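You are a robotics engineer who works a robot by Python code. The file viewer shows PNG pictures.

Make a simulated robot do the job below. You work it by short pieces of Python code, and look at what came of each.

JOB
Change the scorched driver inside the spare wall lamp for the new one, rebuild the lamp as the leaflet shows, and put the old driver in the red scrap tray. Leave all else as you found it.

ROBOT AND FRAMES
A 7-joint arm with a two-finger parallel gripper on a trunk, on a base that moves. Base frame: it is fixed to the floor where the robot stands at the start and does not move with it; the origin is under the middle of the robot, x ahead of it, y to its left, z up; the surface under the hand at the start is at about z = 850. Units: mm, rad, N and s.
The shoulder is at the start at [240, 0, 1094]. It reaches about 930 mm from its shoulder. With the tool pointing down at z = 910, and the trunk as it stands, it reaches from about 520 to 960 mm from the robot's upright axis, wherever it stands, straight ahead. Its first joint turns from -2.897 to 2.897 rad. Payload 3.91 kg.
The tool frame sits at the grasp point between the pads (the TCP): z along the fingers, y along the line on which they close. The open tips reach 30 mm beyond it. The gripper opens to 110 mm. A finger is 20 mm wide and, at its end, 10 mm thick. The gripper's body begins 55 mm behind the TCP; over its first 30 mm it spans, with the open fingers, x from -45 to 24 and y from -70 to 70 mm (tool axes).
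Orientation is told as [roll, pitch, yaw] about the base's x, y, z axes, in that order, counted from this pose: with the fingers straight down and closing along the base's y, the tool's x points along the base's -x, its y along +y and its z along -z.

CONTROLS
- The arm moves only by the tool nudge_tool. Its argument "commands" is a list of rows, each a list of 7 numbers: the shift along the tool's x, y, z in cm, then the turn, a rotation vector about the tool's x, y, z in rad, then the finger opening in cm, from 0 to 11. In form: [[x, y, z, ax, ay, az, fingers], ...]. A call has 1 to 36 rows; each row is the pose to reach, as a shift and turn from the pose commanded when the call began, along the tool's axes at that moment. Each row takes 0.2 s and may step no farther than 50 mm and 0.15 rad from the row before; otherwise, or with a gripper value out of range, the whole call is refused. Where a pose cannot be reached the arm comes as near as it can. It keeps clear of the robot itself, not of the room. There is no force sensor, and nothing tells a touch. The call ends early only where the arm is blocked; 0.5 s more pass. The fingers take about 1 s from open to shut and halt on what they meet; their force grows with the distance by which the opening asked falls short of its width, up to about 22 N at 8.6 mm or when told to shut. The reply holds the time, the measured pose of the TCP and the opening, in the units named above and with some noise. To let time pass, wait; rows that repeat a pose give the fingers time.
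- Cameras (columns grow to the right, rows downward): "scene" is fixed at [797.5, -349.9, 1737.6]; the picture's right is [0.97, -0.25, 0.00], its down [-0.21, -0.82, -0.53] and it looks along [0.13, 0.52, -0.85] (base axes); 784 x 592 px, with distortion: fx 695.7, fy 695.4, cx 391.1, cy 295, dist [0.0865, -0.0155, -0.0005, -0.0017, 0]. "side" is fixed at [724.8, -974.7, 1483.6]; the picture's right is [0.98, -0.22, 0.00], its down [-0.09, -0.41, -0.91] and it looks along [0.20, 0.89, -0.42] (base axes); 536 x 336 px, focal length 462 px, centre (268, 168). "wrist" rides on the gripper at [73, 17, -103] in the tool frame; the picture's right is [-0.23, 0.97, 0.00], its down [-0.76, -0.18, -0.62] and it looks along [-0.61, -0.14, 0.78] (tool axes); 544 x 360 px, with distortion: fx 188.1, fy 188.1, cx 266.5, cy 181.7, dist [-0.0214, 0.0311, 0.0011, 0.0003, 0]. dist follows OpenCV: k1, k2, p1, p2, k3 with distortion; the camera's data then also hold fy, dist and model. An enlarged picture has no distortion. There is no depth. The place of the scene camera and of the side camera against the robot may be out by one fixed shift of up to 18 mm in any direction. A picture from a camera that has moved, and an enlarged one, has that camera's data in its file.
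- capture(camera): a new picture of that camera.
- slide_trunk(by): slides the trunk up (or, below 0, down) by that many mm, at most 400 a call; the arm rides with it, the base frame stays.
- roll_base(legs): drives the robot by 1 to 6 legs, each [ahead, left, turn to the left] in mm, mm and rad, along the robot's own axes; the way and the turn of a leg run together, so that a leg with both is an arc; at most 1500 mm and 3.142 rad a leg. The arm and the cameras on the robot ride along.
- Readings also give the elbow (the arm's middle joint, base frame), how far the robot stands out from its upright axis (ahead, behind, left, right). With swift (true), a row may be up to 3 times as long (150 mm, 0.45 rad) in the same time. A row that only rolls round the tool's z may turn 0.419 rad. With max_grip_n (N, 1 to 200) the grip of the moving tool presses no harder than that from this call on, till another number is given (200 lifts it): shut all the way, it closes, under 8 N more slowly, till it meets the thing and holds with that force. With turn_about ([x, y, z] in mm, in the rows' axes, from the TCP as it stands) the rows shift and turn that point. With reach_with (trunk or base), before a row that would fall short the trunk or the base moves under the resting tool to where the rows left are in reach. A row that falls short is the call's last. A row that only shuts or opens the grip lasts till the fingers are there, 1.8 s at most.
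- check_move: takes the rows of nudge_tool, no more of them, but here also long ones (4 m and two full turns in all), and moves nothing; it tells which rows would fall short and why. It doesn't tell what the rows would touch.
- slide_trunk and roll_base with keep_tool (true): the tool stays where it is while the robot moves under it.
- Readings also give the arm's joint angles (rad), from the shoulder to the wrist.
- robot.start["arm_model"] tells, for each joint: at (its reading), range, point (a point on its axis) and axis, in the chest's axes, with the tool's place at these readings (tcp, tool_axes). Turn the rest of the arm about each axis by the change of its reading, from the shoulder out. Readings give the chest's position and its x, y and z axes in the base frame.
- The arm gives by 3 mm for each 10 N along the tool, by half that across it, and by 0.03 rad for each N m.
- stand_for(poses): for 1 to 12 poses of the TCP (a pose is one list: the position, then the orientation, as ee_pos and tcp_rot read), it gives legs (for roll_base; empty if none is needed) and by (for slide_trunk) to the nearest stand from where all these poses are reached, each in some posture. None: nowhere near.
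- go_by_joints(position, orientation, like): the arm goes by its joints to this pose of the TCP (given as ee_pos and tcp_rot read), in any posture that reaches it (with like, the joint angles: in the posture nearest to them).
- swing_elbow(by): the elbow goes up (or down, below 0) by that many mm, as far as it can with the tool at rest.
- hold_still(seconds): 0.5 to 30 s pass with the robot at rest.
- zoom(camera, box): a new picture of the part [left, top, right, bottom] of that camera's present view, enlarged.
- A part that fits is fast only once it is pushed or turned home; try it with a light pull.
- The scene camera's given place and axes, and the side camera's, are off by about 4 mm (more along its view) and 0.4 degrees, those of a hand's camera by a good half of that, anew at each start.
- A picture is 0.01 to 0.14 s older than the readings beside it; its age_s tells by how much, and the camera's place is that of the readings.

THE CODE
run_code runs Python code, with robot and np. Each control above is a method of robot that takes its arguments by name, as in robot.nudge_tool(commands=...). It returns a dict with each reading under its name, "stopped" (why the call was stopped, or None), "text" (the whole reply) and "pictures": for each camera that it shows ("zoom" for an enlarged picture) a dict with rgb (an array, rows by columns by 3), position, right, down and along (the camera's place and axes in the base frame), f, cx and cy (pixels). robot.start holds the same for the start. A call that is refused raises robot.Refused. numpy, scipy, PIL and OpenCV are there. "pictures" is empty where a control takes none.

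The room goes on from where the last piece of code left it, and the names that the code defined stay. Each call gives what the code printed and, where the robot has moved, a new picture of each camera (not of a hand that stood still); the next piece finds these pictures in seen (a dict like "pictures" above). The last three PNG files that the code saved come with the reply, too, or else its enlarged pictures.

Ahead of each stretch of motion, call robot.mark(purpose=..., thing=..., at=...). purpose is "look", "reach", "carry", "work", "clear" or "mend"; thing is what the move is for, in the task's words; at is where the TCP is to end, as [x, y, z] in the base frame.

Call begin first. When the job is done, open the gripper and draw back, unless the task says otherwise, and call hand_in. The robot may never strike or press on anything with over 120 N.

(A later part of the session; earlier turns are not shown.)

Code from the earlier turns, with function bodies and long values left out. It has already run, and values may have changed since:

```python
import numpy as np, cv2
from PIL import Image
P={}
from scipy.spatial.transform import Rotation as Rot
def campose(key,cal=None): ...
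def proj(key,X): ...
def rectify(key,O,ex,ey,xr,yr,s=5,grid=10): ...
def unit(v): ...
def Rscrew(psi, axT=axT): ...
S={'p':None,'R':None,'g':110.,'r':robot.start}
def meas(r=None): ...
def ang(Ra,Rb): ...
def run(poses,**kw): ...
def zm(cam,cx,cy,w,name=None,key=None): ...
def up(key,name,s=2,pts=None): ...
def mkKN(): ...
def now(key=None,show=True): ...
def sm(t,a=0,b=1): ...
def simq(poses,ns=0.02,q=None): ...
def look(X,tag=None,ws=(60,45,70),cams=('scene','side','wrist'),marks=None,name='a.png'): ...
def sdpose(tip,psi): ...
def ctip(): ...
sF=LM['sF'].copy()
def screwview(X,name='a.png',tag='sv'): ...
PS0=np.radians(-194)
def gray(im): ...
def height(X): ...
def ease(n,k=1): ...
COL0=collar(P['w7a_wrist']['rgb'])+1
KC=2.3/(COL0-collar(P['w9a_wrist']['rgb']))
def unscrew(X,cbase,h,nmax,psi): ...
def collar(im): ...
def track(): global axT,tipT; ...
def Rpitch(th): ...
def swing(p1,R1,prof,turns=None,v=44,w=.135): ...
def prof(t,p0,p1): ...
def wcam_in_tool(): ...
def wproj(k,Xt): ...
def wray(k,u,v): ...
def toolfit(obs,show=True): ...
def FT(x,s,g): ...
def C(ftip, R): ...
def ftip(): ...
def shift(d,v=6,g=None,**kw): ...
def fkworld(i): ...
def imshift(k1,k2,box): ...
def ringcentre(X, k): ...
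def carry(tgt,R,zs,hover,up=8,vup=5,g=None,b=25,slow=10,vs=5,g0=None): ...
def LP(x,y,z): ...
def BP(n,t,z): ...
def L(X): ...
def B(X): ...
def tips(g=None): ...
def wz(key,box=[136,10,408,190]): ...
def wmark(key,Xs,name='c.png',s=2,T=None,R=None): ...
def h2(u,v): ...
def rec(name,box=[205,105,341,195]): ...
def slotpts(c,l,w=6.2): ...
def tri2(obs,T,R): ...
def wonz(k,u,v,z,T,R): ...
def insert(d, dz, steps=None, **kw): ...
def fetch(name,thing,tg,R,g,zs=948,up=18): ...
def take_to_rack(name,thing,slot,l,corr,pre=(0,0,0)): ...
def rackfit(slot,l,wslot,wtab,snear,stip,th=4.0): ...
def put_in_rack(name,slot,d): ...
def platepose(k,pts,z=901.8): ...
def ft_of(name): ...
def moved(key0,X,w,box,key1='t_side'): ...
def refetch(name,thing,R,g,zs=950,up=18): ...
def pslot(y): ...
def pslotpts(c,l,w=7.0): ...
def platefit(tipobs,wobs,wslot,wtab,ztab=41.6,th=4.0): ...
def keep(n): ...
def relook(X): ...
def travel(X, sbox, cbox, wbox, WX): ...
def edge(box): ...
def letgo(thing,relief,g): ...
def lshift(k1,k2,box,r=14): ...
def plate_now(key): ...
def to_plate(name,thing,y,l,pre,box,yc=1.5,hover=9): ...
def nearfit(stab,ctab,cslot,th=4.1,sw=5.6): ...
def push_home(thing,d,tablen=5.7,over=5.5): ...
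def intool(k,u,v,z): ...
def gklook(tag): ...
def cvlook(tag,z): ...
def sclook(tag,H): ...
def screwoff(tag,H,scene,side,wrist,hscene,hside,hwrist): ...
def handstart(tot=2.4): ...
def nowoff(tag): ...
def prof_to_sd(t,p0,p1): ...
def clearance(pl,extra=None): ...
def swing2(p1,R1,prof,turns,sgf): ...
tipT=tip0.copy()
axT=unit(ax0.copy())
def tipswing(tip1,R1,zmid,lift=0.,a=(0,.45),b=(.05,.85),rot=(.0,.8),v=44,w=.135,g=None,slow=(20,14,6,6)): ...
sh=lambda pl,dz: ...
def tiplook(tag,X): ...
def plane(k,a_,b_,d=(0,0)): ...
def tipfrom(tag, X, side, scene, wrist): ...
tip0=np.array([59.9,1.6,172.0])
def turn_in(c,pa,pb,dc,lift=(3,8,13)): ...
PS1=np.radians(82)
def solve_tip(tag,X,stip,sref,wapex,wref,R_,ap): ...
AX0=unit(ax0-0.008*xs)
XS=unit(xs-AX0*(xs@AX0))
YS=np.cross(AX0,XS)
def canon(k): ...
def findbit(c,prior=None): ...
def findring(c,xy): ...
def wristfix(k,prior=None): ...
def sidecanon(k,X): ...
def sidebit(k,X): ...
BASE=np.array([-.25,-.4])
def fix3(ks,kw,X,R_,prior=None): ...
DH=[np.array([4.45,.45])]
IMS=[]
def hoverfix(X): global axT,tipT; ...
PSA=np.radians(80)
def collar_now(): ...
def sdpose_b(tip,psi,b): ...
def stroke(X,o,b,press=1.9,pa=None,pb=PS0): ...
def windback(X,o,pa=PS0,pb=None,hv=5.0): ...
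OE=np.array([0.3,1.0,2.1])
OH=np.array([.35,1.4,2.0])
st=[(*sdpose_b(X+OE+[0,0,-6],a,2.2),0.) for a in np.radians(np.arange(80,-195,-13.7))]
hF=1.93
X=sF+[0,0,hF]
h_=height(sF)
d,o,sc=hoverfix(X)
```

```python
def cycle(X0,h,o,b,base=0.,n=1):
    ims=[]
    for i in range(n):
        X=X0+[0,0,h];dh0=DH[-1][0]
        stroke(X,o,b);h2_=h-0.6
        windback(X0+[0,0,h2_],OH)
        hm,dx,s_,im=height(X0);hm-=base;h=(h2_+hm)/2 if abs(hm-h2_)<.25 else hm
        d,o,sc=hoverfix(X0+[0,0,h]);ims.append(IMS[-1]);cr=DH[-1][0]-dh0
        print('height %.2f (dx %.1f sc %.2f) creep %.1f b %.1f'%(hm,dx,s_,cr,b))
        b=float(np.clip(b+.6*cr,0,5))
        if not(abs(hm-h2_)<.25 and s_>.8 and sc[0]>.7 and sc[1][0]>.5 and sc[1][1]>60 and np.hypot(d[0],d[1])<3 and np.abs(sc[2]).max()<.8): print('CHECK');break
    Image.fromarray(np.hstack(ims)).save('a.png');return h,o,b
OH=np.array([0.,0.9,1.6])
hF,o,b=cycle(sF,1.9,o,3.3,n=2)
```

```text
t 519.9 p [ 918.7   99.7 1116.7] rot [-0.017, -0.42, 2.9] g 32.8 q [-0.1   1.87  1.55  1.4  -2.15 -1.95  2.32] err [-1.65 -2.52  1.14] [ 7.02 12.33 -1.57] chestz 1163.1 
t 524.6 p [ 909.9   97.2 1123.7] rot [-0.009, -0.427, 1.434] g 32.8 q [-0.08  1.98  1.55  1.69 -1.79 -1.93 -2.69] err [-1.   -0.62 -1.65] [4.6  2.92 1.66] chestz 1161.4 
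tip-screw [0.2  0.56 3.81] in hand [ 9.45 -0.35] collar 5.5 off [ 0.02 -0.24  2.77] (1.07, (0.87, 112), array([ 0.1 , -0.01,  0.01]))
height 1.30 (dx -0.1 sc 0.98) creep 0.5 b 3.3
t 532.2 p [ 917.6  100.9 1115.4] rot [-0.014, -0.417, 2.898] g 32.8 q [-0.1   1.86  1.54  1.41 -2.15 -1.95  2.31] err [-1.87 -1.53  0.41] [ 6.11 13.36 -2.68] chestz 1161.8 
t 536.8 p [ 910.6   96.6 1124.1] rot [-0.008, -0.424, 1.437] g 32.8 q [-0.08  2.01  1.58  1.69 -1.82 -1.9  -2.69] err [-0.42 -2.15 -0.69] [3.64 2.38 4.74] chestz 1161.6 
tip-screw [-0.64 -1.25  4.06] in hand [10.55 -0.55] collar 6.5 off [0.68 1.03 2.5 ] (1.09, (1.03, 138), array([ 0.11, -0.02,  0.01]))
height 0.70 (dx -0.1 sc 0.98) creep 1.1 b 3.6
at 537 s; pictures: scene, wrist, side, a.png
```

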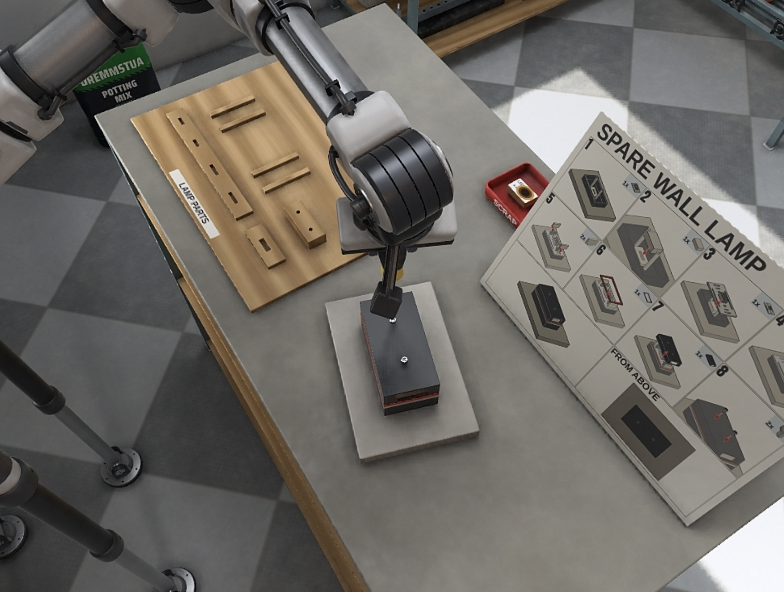

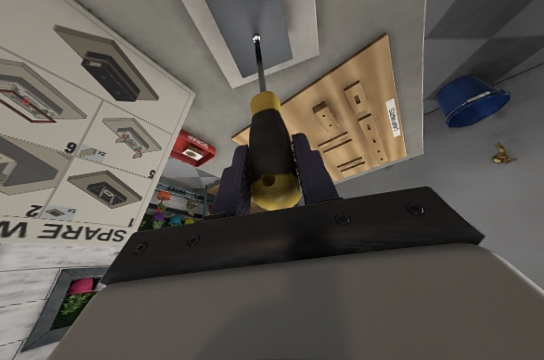

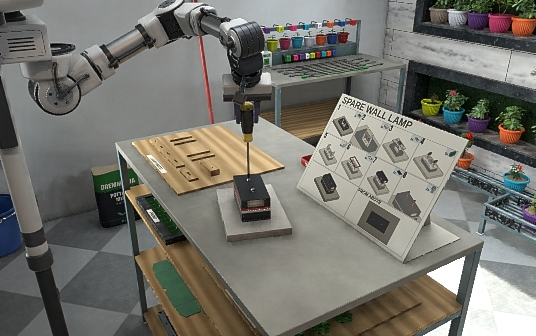

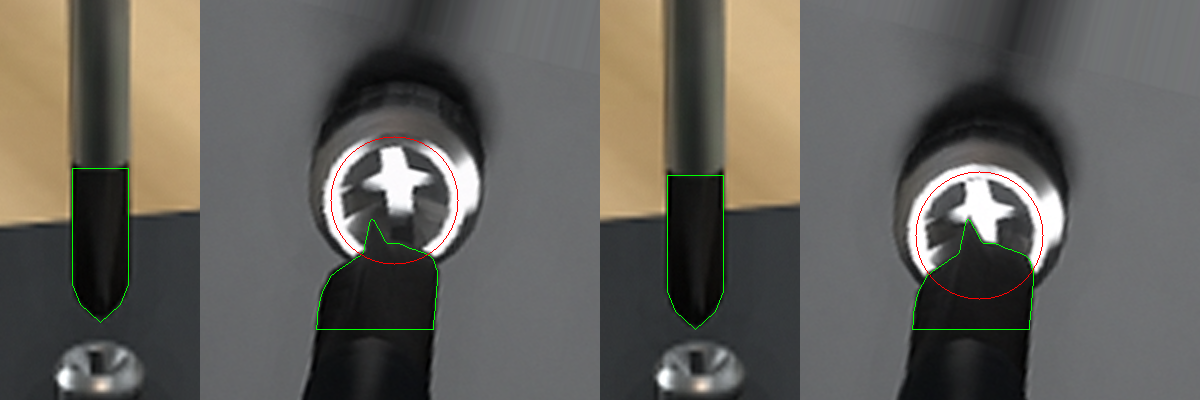

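```python
def handle_roll(k):
    P[k]=robot.zoom(camera='wrist',box=[226,150,316,210])['pictures']['zoom'];return P[k]['rgb']
def bitdepth(X):
    zm('side',*proj('side0',X+[0,0,12]),26,None,'hf_side');c=sidecanon('hf_side',X);g=gray(c).astype(np.float32)[:,88:112].mean(1)
    dg=g[104:300]-g[100:296];y=102+np.argmin(dg);return round((36-y/10)-15.1,2),c
hr0=handle_roll('hr0_wrist')
X=sF+[0,0,hF]
stroke(X,o,3.2,press=2.8)
hr1=handle_roll('hr1_wrist');print('height',height(sF)[:3],'bit',bitdepth(sF+[0,0,.1])[0]);now()
print('t2 ref',end=' ');c=sidecanon('t2z_side',sF+[0,0,3.7]);g=gray(c).astype(np.float32)[:,88:112].mean(1);dg=g[104:300]-g[100:296];print(36-(102+np.argmin(dg))/10-15.1)
Image.fromarray(np.hstack([hr0,hr1])).save('a.png')
look(sF+[0,0,3],'t5',ws=(40,22,40),cams=('side','wrist'));up('t5z_side','b.png',2);up('t5z_wrist','c.png',2)
```

```text
t 544.4 p [ 916.8  100.6 1114.5] rot [-0.013, -0.418, 2.902] g 32.8 q [-0.11  1.87  1.55  1.41 -2.16 -1.94  2.31] err [-1.84 -2.03  1.  ] [ 5.55 10.7   1.47] chestz 1161.2 
height (0.0, -0.1, 0.95) bit -3.5
now [ 917.31  101.09 1114.3 ] err [-1.32 -1.54  0.8 ] [4.79 9.38 2.11]
t2 ref -3.700000000000001
at 544 s; pictures: scene, wrist, side, a.png, b.png, c.png
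```

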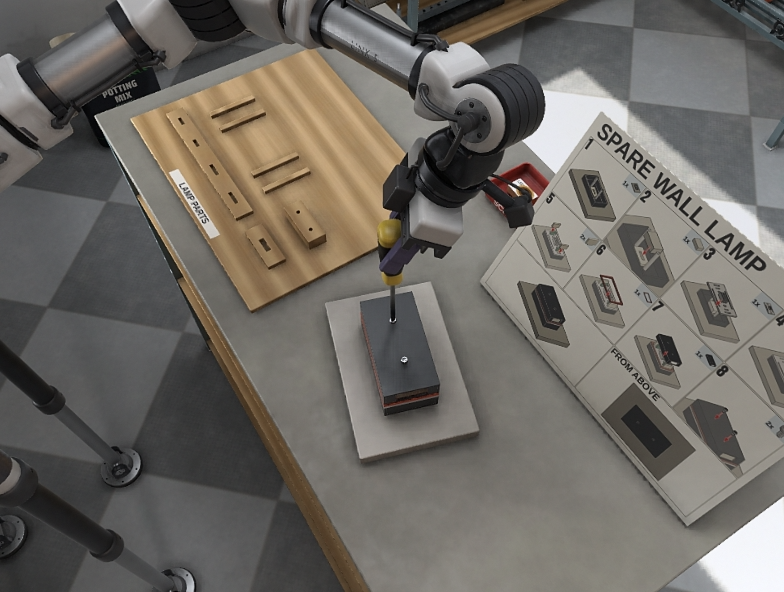

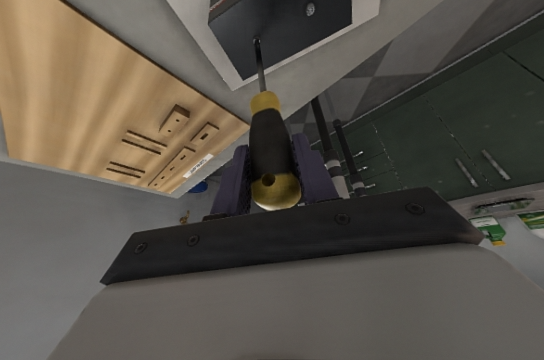

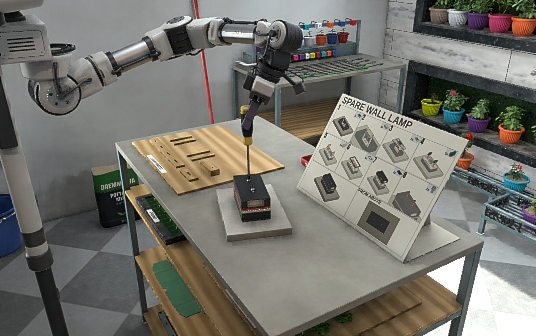

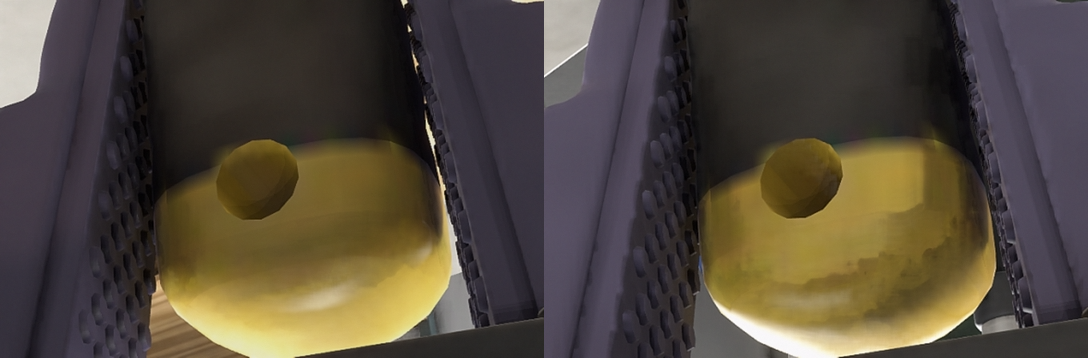

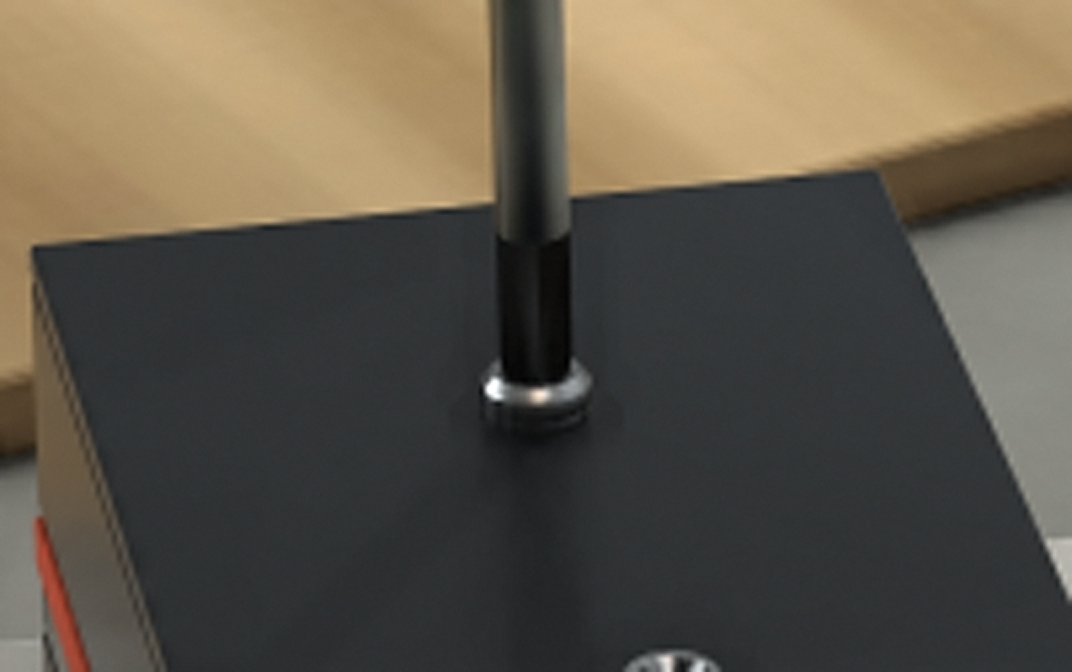

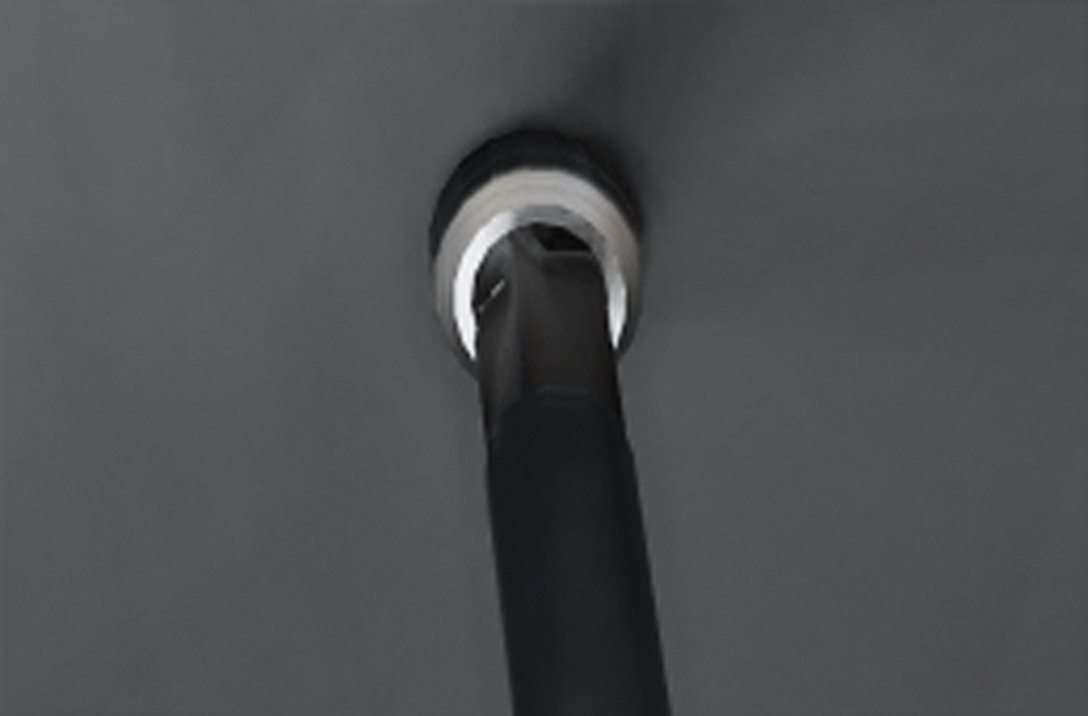

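```python
X=sF+[0,0,.12];ps=np.radians(-8)
windback(X,OH,pb=ps)
print(height(sF)[:3]);d,o,sc=hoverfix(X);Image.fromarray(IMS[-1]).save('a.png')
Image.fromarray(screwview(X,None)).save('b.png')
```

```text
t 547.8 p [ 906.6  106.3 1124.3] rot [-0.004, -0.421, -0.142] g 32.8 q [-0.44  1.87  1.33  2.08 -1.56 -1.48 -1.24] err [-0.93 -0.41  0.05] [ 5.58  0.51 -2.07] chestz 1160.0 
(0.1, -0.1, 0.98)
tip-screw [ 0.22 -1.43  3.74] in hand [11.4 -0.7] collar 7.4 off [-1.08  2.3   2.82] (1.09, (0.72, 102), array([-0.24, -0.01, -0.11]))
at 548 s; pictures: scene, wrist, side, a.png, b.png
```

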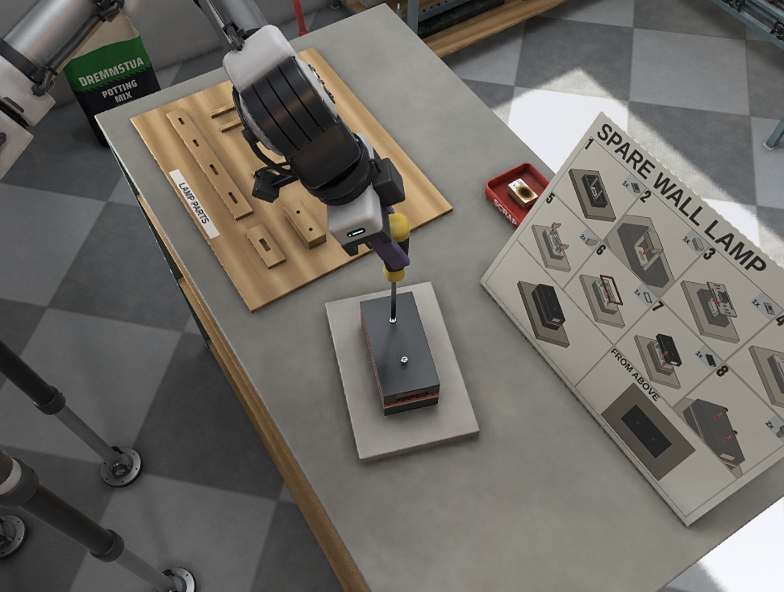

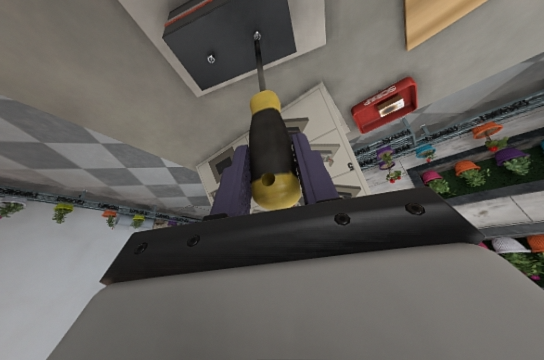

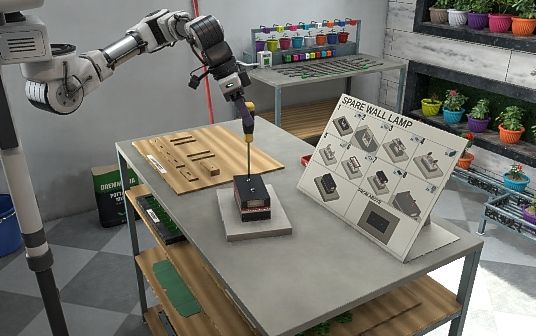

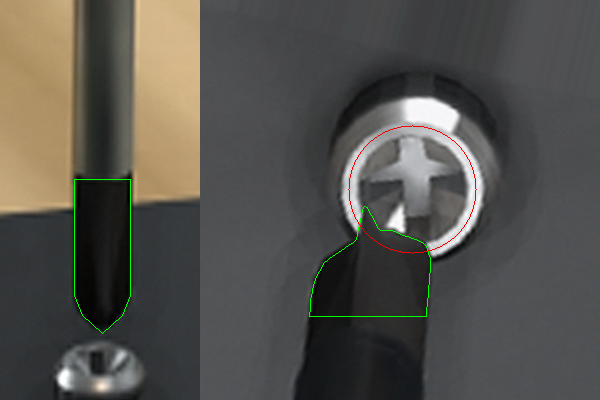

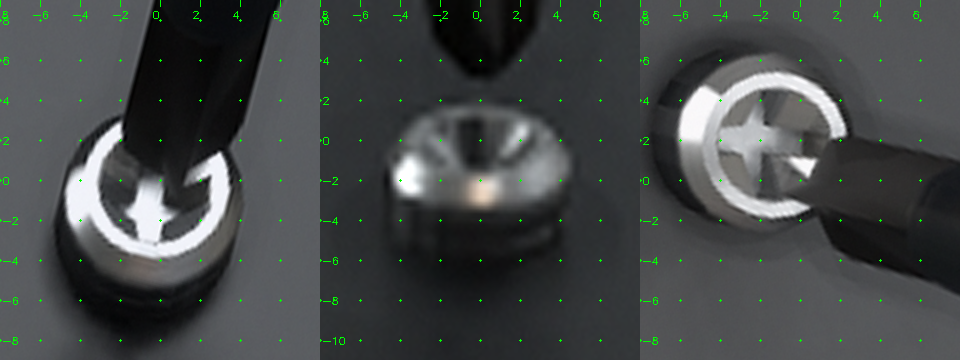

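```python
ps=np.radians(-12);cS=X+o+[0,0,-3.4-3.2]
def snug_rows(c,pa,pb,step=.13):
    n=max(2,int(np.ceil(abs(pb-pa)/step))+1);return [(*sdpose(c,pa+(pb-pa)*t),0.) for t in ease(n,1)]
def signs(X,tag):
    im=handle_roll(tag+'h_wrist');T,R=now(show=False);e=1000*Rot.from_matrix(R@S['R'].T).as_rotvec();e2=1000*Rot.from_matrix(meas()[1]@S['R'].T).as_rotvec()
    zm('wrist',258,42,46,None,tag+'b_wrist');bd,c=bitdepth(X)
    print(tag,'yaw lag mrad',e[2].round(1),e2[2].round(1),'bit',bd,'grip',S['r']['grip_width'],'hole shift',lshift('hr1_wrist',tag+'h_wrist',(205,128,310,230),40)[0])
    return np.hstack([im,P[tag+'b_wrist']['rgb']])
h=ctip()[2]-cS[2]
run([(*sdpose(cS+[0,0,z],ps),0.) for z in(h-1.5,6.5,3.5,1,0)]+snug_rows(cS,ps,ps-np.radians(50)));ps-=np.radians(50)
Image.fromarray(signs(X,'u1')).save('a.png')
```

```text
t 550.9 p [ 910.4  109.8 1116. ] rot [-0.002, -0.421, -1.082] g 32.8 q [-0.51  1.65  1.25  1.99 -1.72 -1.42 -0.13] err [-0.21 -0.97  2.09] [ 3.1  -5.7   1.06] chestz 1163.5 
u1 yaw lag mrad 2.4 1.1 bit -3.8 grip 32.8 hole shift [ 0.27 -2.55]
at 551 s; pictures: scene, wrist, side, a.png
```

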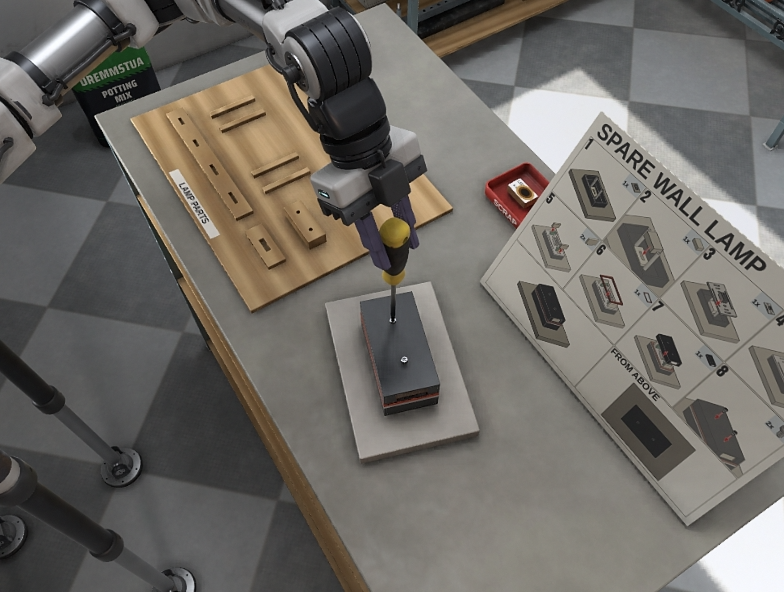

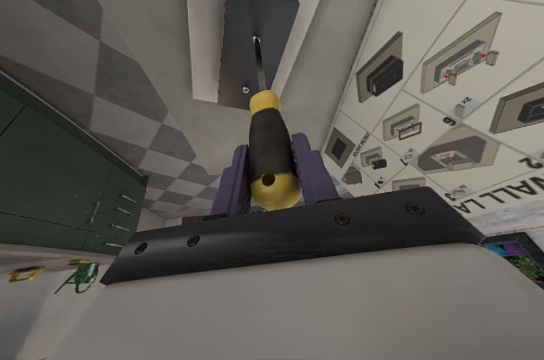

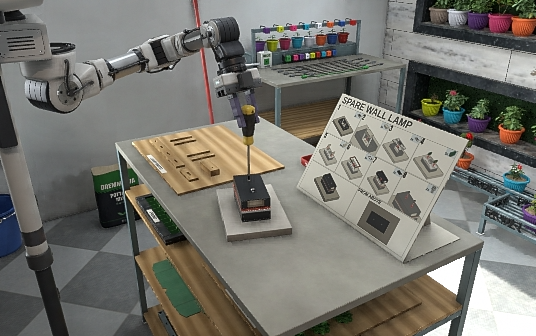

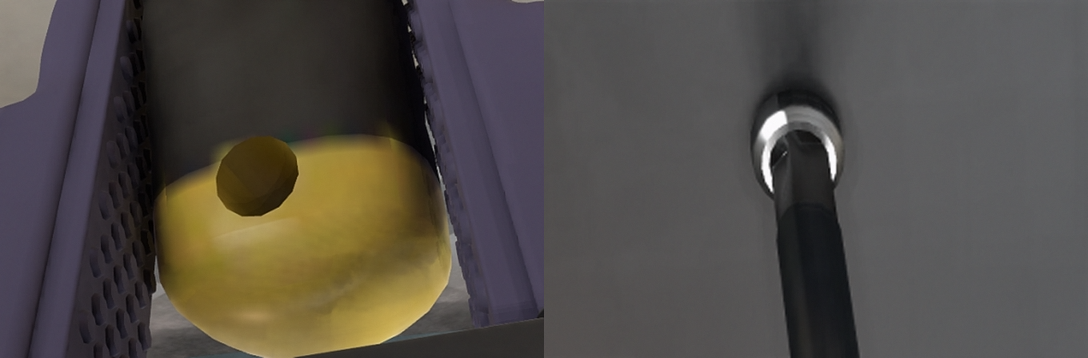

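```python
run(snug_rows(cS,ps,ps-np.radians(35),.12));ps-=np.radians(35)
Image.fromarray(signs(X,'u2')).save('a.png');print(height(sF)[:3])
```

```text
t 552.7 p [ 911.7  110.  1115.8] rot [0.003, -0.415, -1.696] g 32.8 q [-0.43  1.57  1.21  1.82 -1.89 -1.57  0.56] err [-1.68 -0.66  1.89] [  4.65 -11.72  -0.06] chestz 1163.2 
u2 yaw lag mrad 0.0 -0.1 bit -3.9 grip 32.8 hole shift [ 0.79 -2.78]
(-0.2, -0.1, 0.96)
at 553 s; pictures: scene, wrist, side, a.png
```

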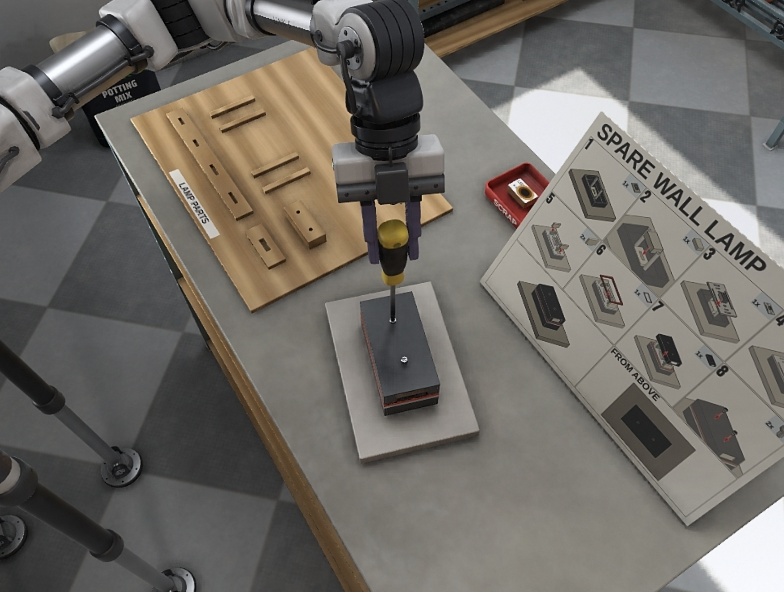

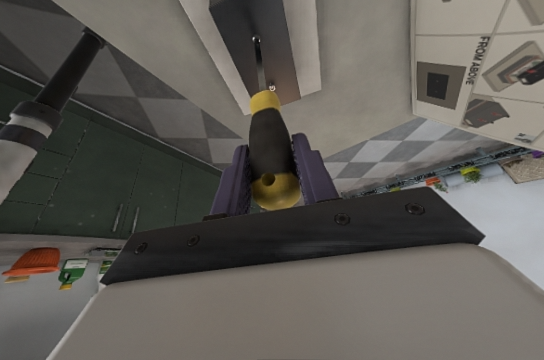

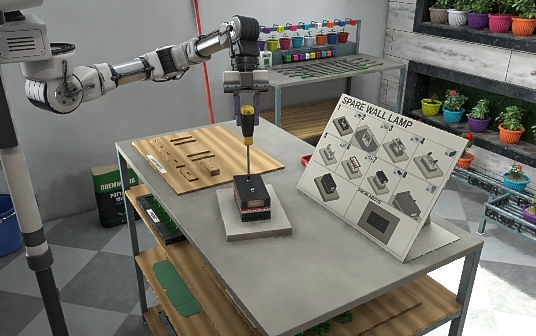

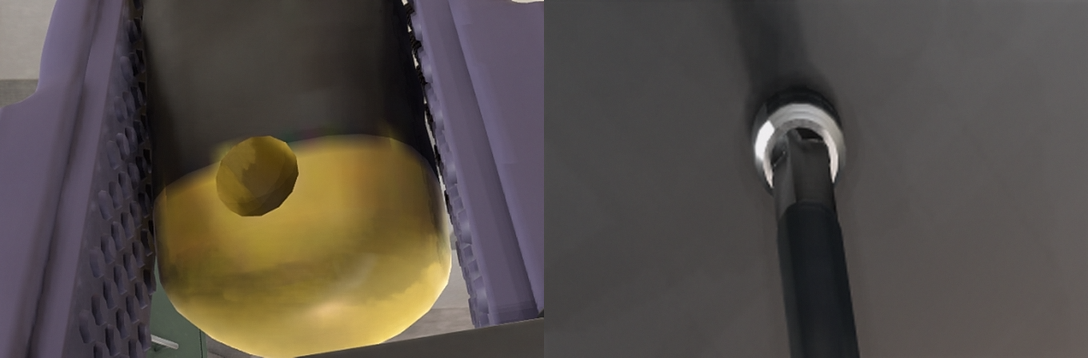

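```python
run(snug_rows(cS,ps,ps-np.radians(20),.12));ps-=np.radians(20)
Image.fromarray(signs(X,'u3')).save('a.png');print(height(sF)[:3])
```

```text
t 553.9 p [ 912.7  108.7 1114.6] rot [-0.001, -0.417, -2.034] g 32.8 q [-0.35  1.56  1.19  1.7  -1.96 -1.7   0.91] err [-2.07 -1.17  0.69] [ 0.29 -8.44  9.39] chestz 1159.3 
u3 yaw lag mrad 7.9 9.4 bit -3.9 grip 32.8 hole shift [ 1.62 -2.25]
(-0.2, -0.1, 0.96)
at 554 s; pictures: scene, wrist, side, a.png
```

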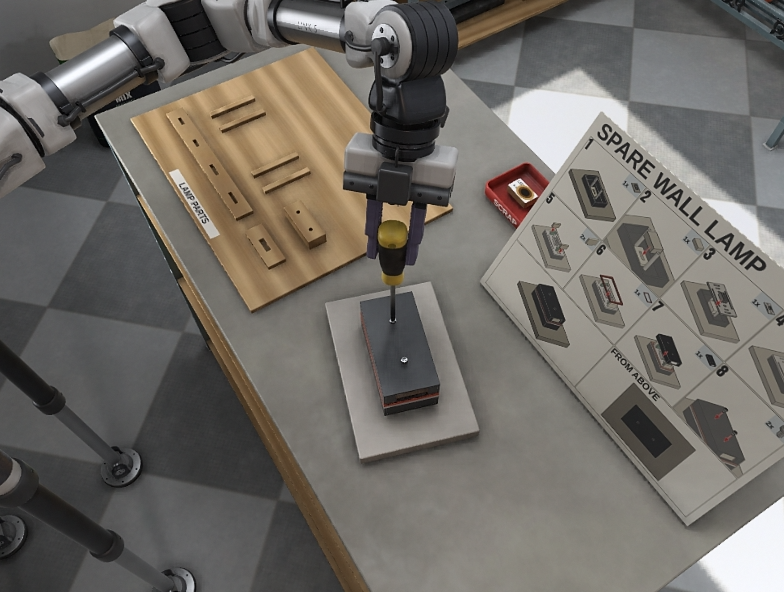

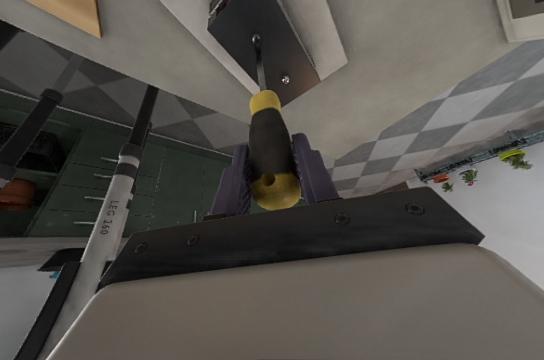

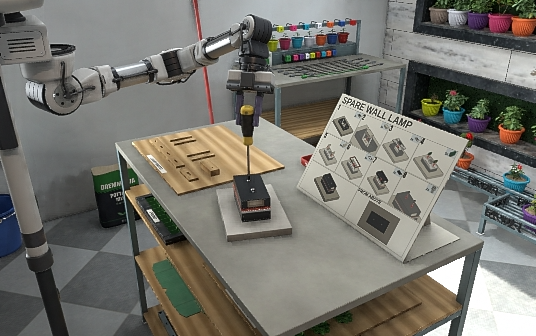

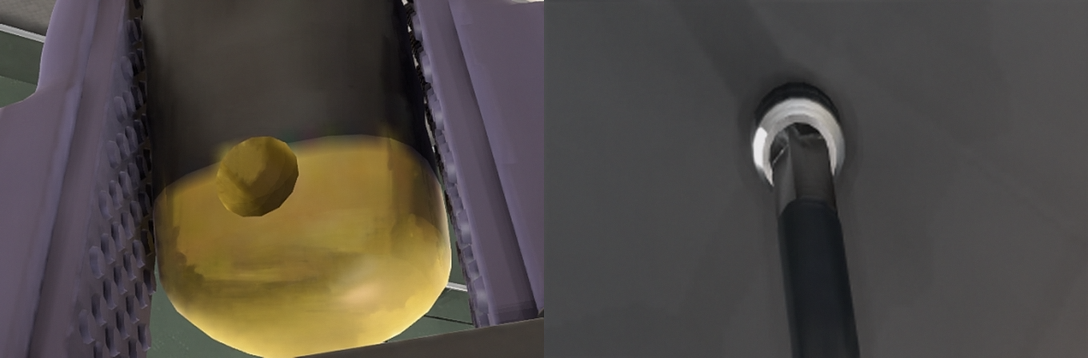

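```python
run(snug_rows(cS,ps,ps-np.radians(15),.1));ps-=np.radians(15)
im=signs(X,'u4');print(height(sF)[:3])
big=lambda k:cv2.resize(P[k]['rgb'][70:250,180:330],None,fx=2.4,fy=2.4,interpolation=cv2.INTER_CUBIC)
Image.fromarray(im).save('a.png');Image.fromarray(np.hstack([np.clip(big(k).astype(float)*1.8,0,255).astype(np.uint8) for k in('u2b_wrist','u3b_wrist','u4b_wrist')])).save('b.png')
```

```text
t 555.0 p [ 914.4  107.5 1115.1] rot [-0.005, -0.418, -2.299] g 32.8 q [-0.31  1.62  1.24  1.61 -2.05 -1.76  1.19] err [-1.19 -1.48  1.19] [-0.22 -4.83  4.56] chestz 1155.0 
u4 yaw lag mrad 3.7 4.6 bit -3.9 grip 32.8 hole shift [ 1.8  -1.18]
(-0.2, -0.1, 0.95)
at 555 s; pictures: scene, wrist, side, a.png, b.png
```

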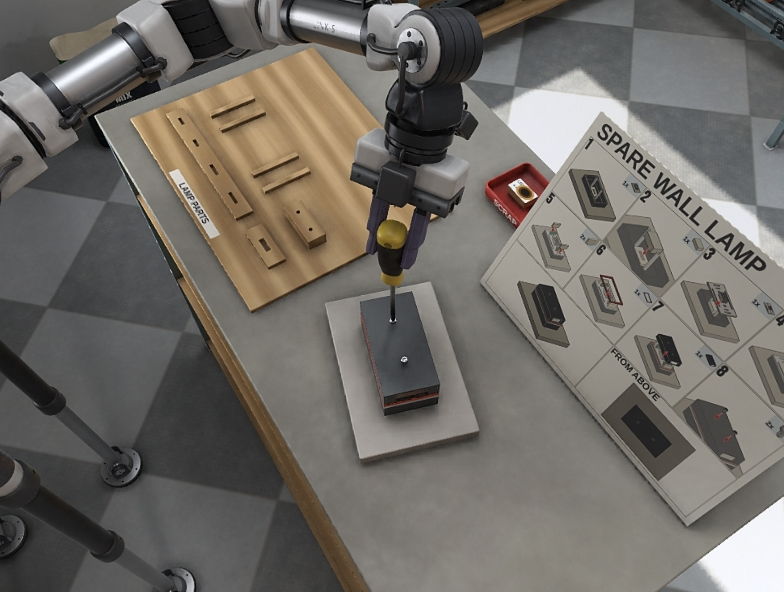

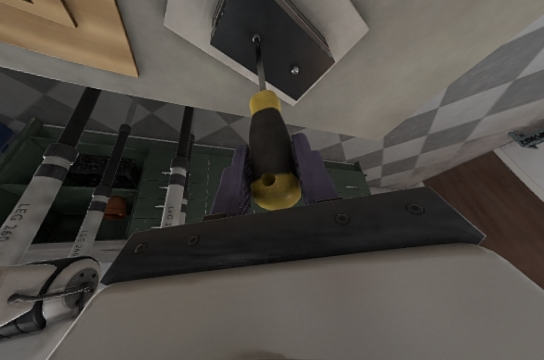

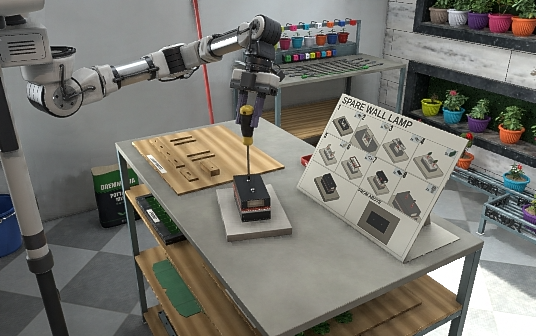

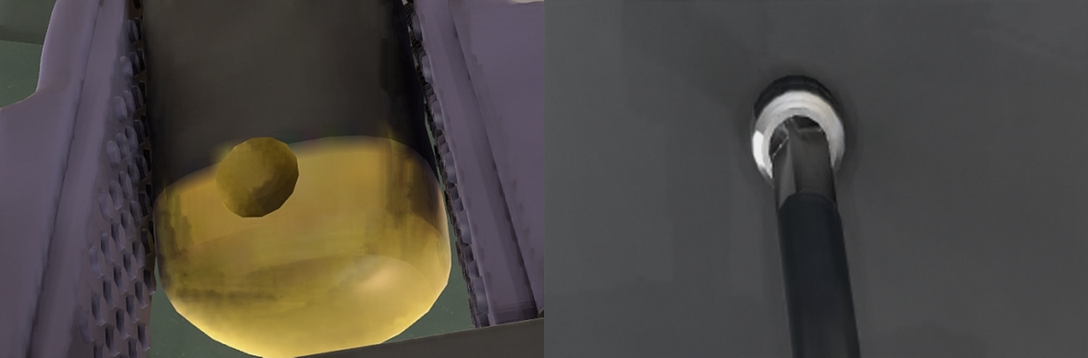

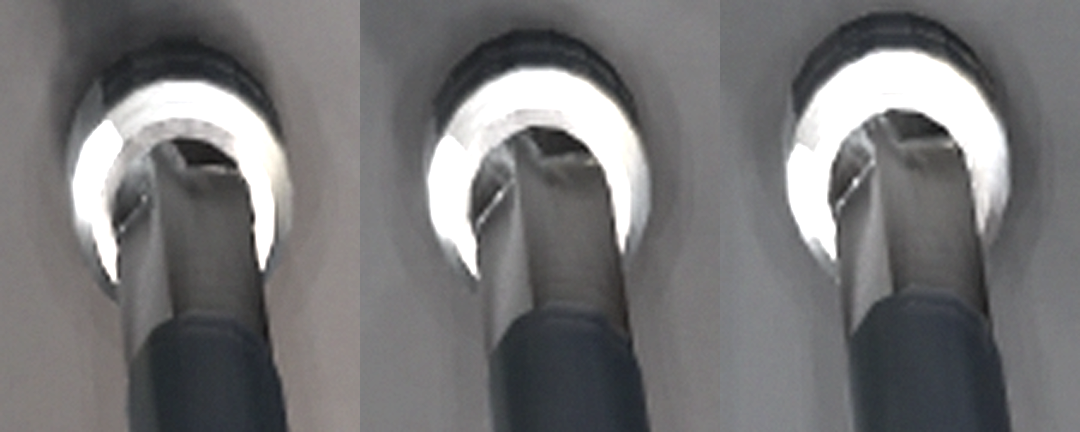

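```python
def headimg(k,X,s=30):
    o,M=campose(k);rt=unit(np.cross([0,0,1],o-X));return rectify(k,X,rt,[0,0,1],(-8,8),(-10,8),s=s,grid=0)
def finez(ref,k,X,box=(90,270,390,450)):
    a_=gray(headimg(ref,X)).astype(np.float32);b_=gray(headimg(k,X)).astype(np.float32);x0,y0,x1,y1=box
    m=cv2.matchTemplate(b_[:,x0-20:x1+20],a_[y0:y1,x0:x1],cv2.TM_CCOEFF_NORMED);_,sc,_,(x,y)=cv2.minMaxLoc(m)
    dy=(m[y-1,x]-m[y+1,x])/(2*(m[y-1,x]-2*m[y,x]+m[y+1,x])) if 0<y<m.shape[0]-1 else 0
    return round(-(y+dy-y0)/30,3),round((x-20)/30,2),round(sc,2)
zm('side',*proj('side0',sF),22,None,'u4_side')
ks=['sF_side','h1z_side','h2z_side','h3z_side','h4z_side','t5z_side','sv_side','u4_side']
for k in ks: print(k,finez('h1z_side',k,sF))
Image.fromarray(np.vstack([np.hstack([cv2.resize(headimg(k,sF),None,fx=.6,fy=.6) for k in ks[:4]]),np.hstack([cv2.resize(headimg(k,sF),None,fx=.6,fy=.6) for k in ks[4:]])])).save('a.png')
zm('scene',*proj('scene0',sF),30,None,'u4_scene')
Image.fromarray(np.hstack([rectify(k,sF,[1,0,0],[0,1,0],(-8,8),(-9,9),s=22,grid=2) for k in('sF_scene','h2z_scene','u4_scene')])).save('b.png')
```

```text
sF_side (np.float32(-0.047), 0.0, 0.97)
h1z_side (np.float32(-0.0), 0.0, 1.0)
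h2z_side (np.float32(-0.098), 0.07, 0.94)
h3z_side (np.float32(0.088), 0.07, 0.94)
h4z_side (np.float32(0.653), 0.07, 0.97)
t5z_side (np.float32(-0.139), -0.13, 0.94)
sv_side (np.float32(0.017), -0.1, 0.97)
u4_side (np.float32(-0.294), -0.1, 0.93)
at 555 s; pictures: a.png, b.png
```

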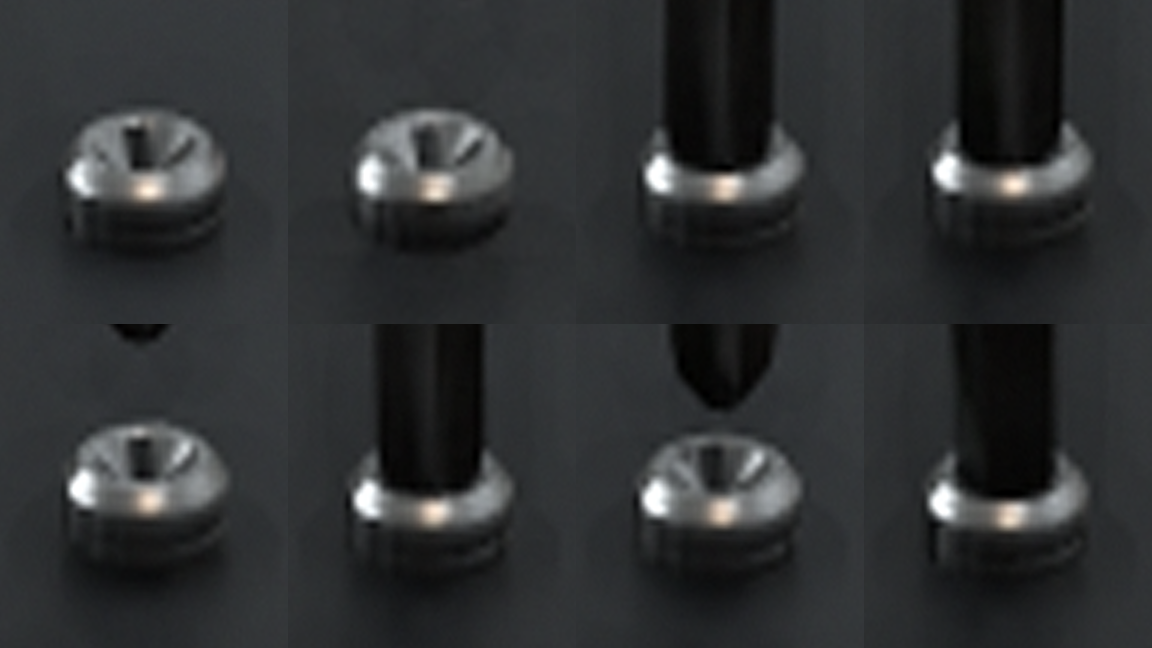

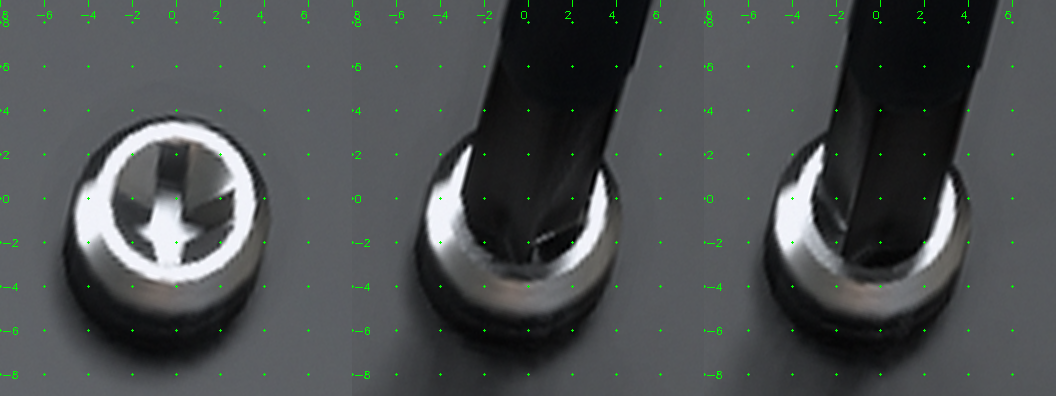

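```python
def fine_scene(ref,k,X):
    f=lambda k:gray(rectify(k,X,[1,0,0],[0,1,0],(-8,8),(-9,9),s=30,grid=0)).astype(np.float32)
    a_,b_=f(ref),f(k);x0,y0,x1,y1=80,365,400,490
    m=cv2.matchTemplate(b_[y0-25:y1+25,x0-25:x1+25],a_[y0:y1,x0:x1],cv2.TM_CCOEFF_NORMED);_,sc,_,(x,y)=cv2.minMaxLoc(m)
    sub=lambda a,b,c:(a-c)/(2*(a-2*b+c))
    return round(float(x+sub(*m[y,x-1:x+2])-25)/30,3),round(float(-(y+sub(*m[y-1:y+2,x])-25))/30,3),round(sc,2)
print('scene vs original',fine_scene('h2z_scene','u4_scene',sF),fine_scene('sF_scene','u4_scene',sF),fine_scene('sF_scene','h2z_scene',sF))
run(snug_rows(cS,ps,ps-np.radians(25),.11));ps-=np.radians(25)
im=signs(X,'u5');zm('side',*proj('side0',sF),22,None,'u5_side');zm('scene',*proj('scene0',sF),30,None,'u5_scene')
print('step',finez('u4_side','u5_side',sF),fine_scene('u4_scene','u5_scene',sF),'vs orig',finez('h2z_side','u5_side',sF))
Image.fromarray(im).save('a.png');Image.fromarray(np.hstack([np.clip(big(k).astype(float)*1.8,0,255).astype(np.uint8) for k in('u3b_wrist','u4b_wrist','u5b_wrist')])).save('b.png')
```

```text
scene vs original (-0.124, -0.116, 0.98) (-0.25, -0.598, 0.8) (-0.141, -0.476, 0.79)
t 556.6 p [ 914.8  105.2 1115.4] rot [-0.005, -0.419, -2.738] g 32.8 q [-0.24  1.77  1.4   1.49 -2.19 -1.82  1.67] err [-1.56 -1.94  1.49] [-2.64 -3.36  1.9 ] chestz 1150.9 
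u5 yaw lag mrad 4.0 1.9 bit -3.9 grip 32.8 hole shift [1.92 0.66]
step (np.float32(-0.004), 0.0, 0.99) (-0.074, -0.04, 0.96) vs orig (np.float32(-0.202), -0.2, 1.0)
at 557 s; pictures: scene, wrist, side, a.png, b.png
```

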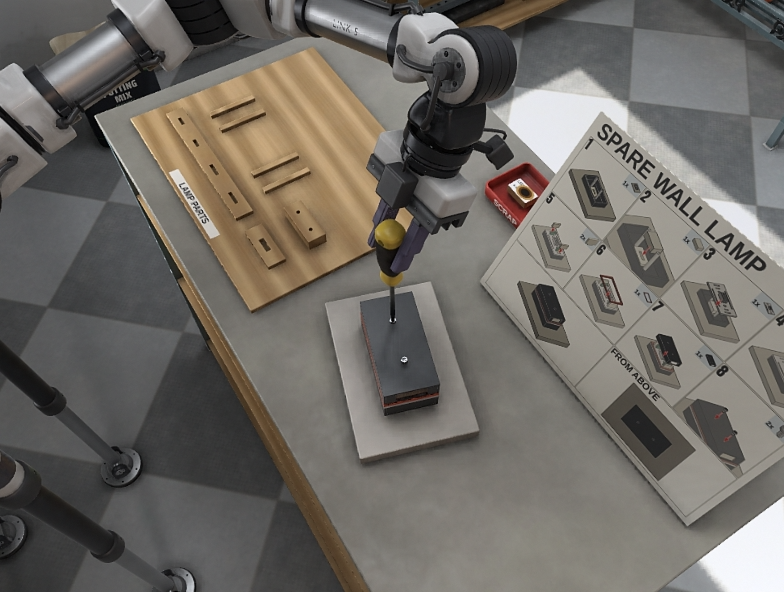

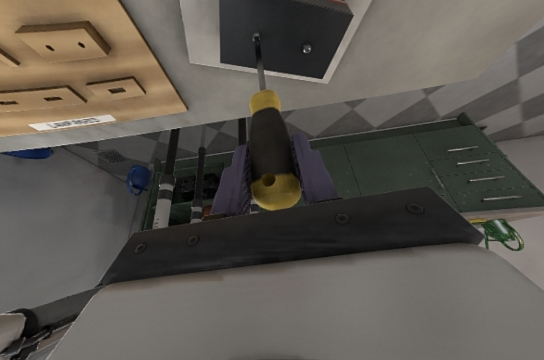

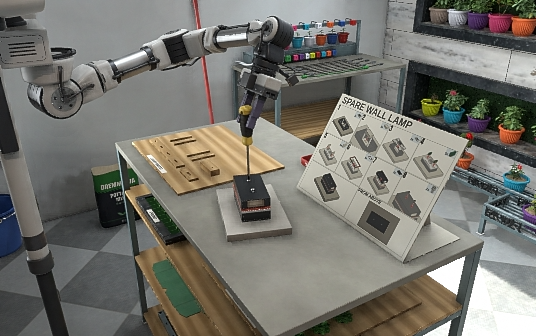

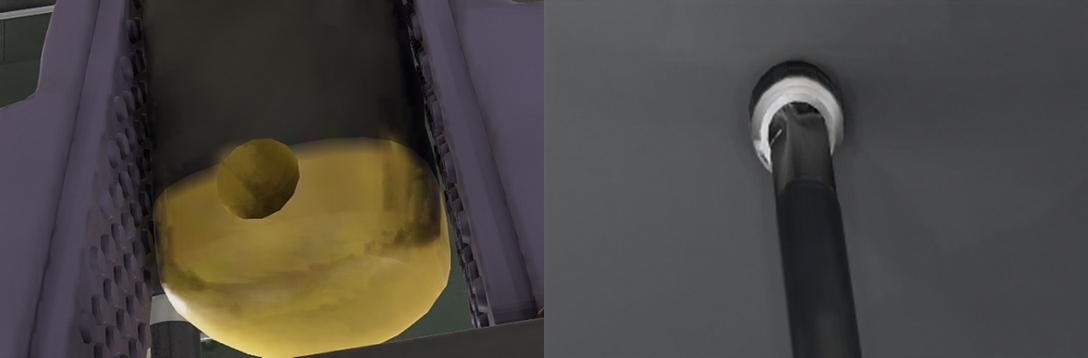

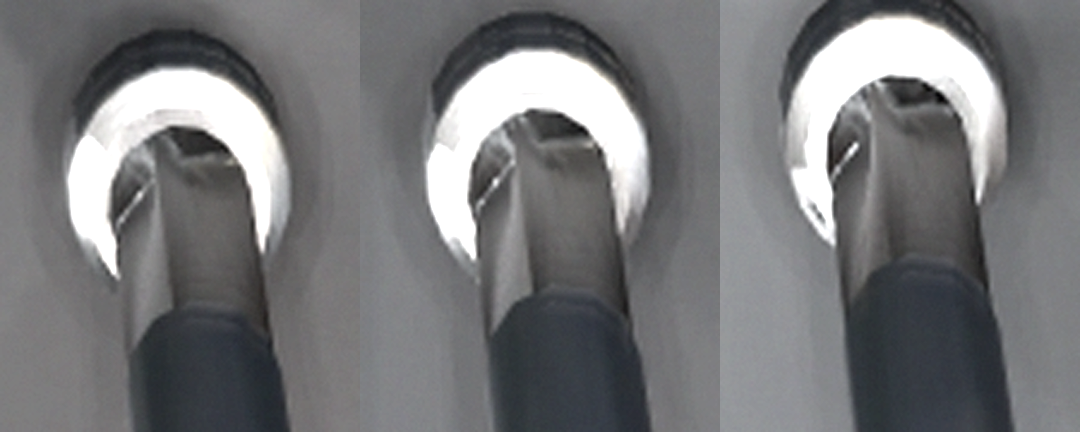

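```python
def gam(im,g=.55): return (255*(im/255.)**g).astype(np.uint8)
Image.fromarray(np.hstack([gam(rectify(k,sF,[1,0,0],[0,1,0],(-6,6),(-8,6),s=32,grid=0)) for k in('h2z_scene','u4_scene','u5_scene')])).save('a.png')
zm('wrist',257,35,20,None,'u5c_wrist');Image.fromarray(gam(up('u5c_wrist',None,2))).save('b.png')
Image.fromarray(np.hstack([gam(cv2.resize(headimg(k,sF),None,fx=.8,fy=.8)) for k in ('h2z_side','u4_side','u5_side')])).save('c.png')
for k,h in(('t1z_side',3.7),('t3z_side',3.1),('t4z_side',3.1)):
    a_=gray(headimg('h1z_side',sF)).astype(np.float32);b_=gray(headimg(k,sF+[0,0,h])).astype(np.float32)
    m=cv2.matchTemplate(b_[:,70:410],a_[200:360,90:390],cv2.TM_CCOEFF_NORMED);_,sc,_,(x,y)=cv2.minMaxLoc(m);print(k,h-(y-200)/30,(x-20)/30,sc)
```

```text
t1z_side 3.5 -0.03333333333333333 0.695329487323761
t3z_side 3.066666666666667 -0.13333333333333333 0.9625927209854126
t4z_side 3.066666666666667 -0.13333333333333333 0.9426471590995789
at 557 s; pictures: a.png, b.png, c.png
```

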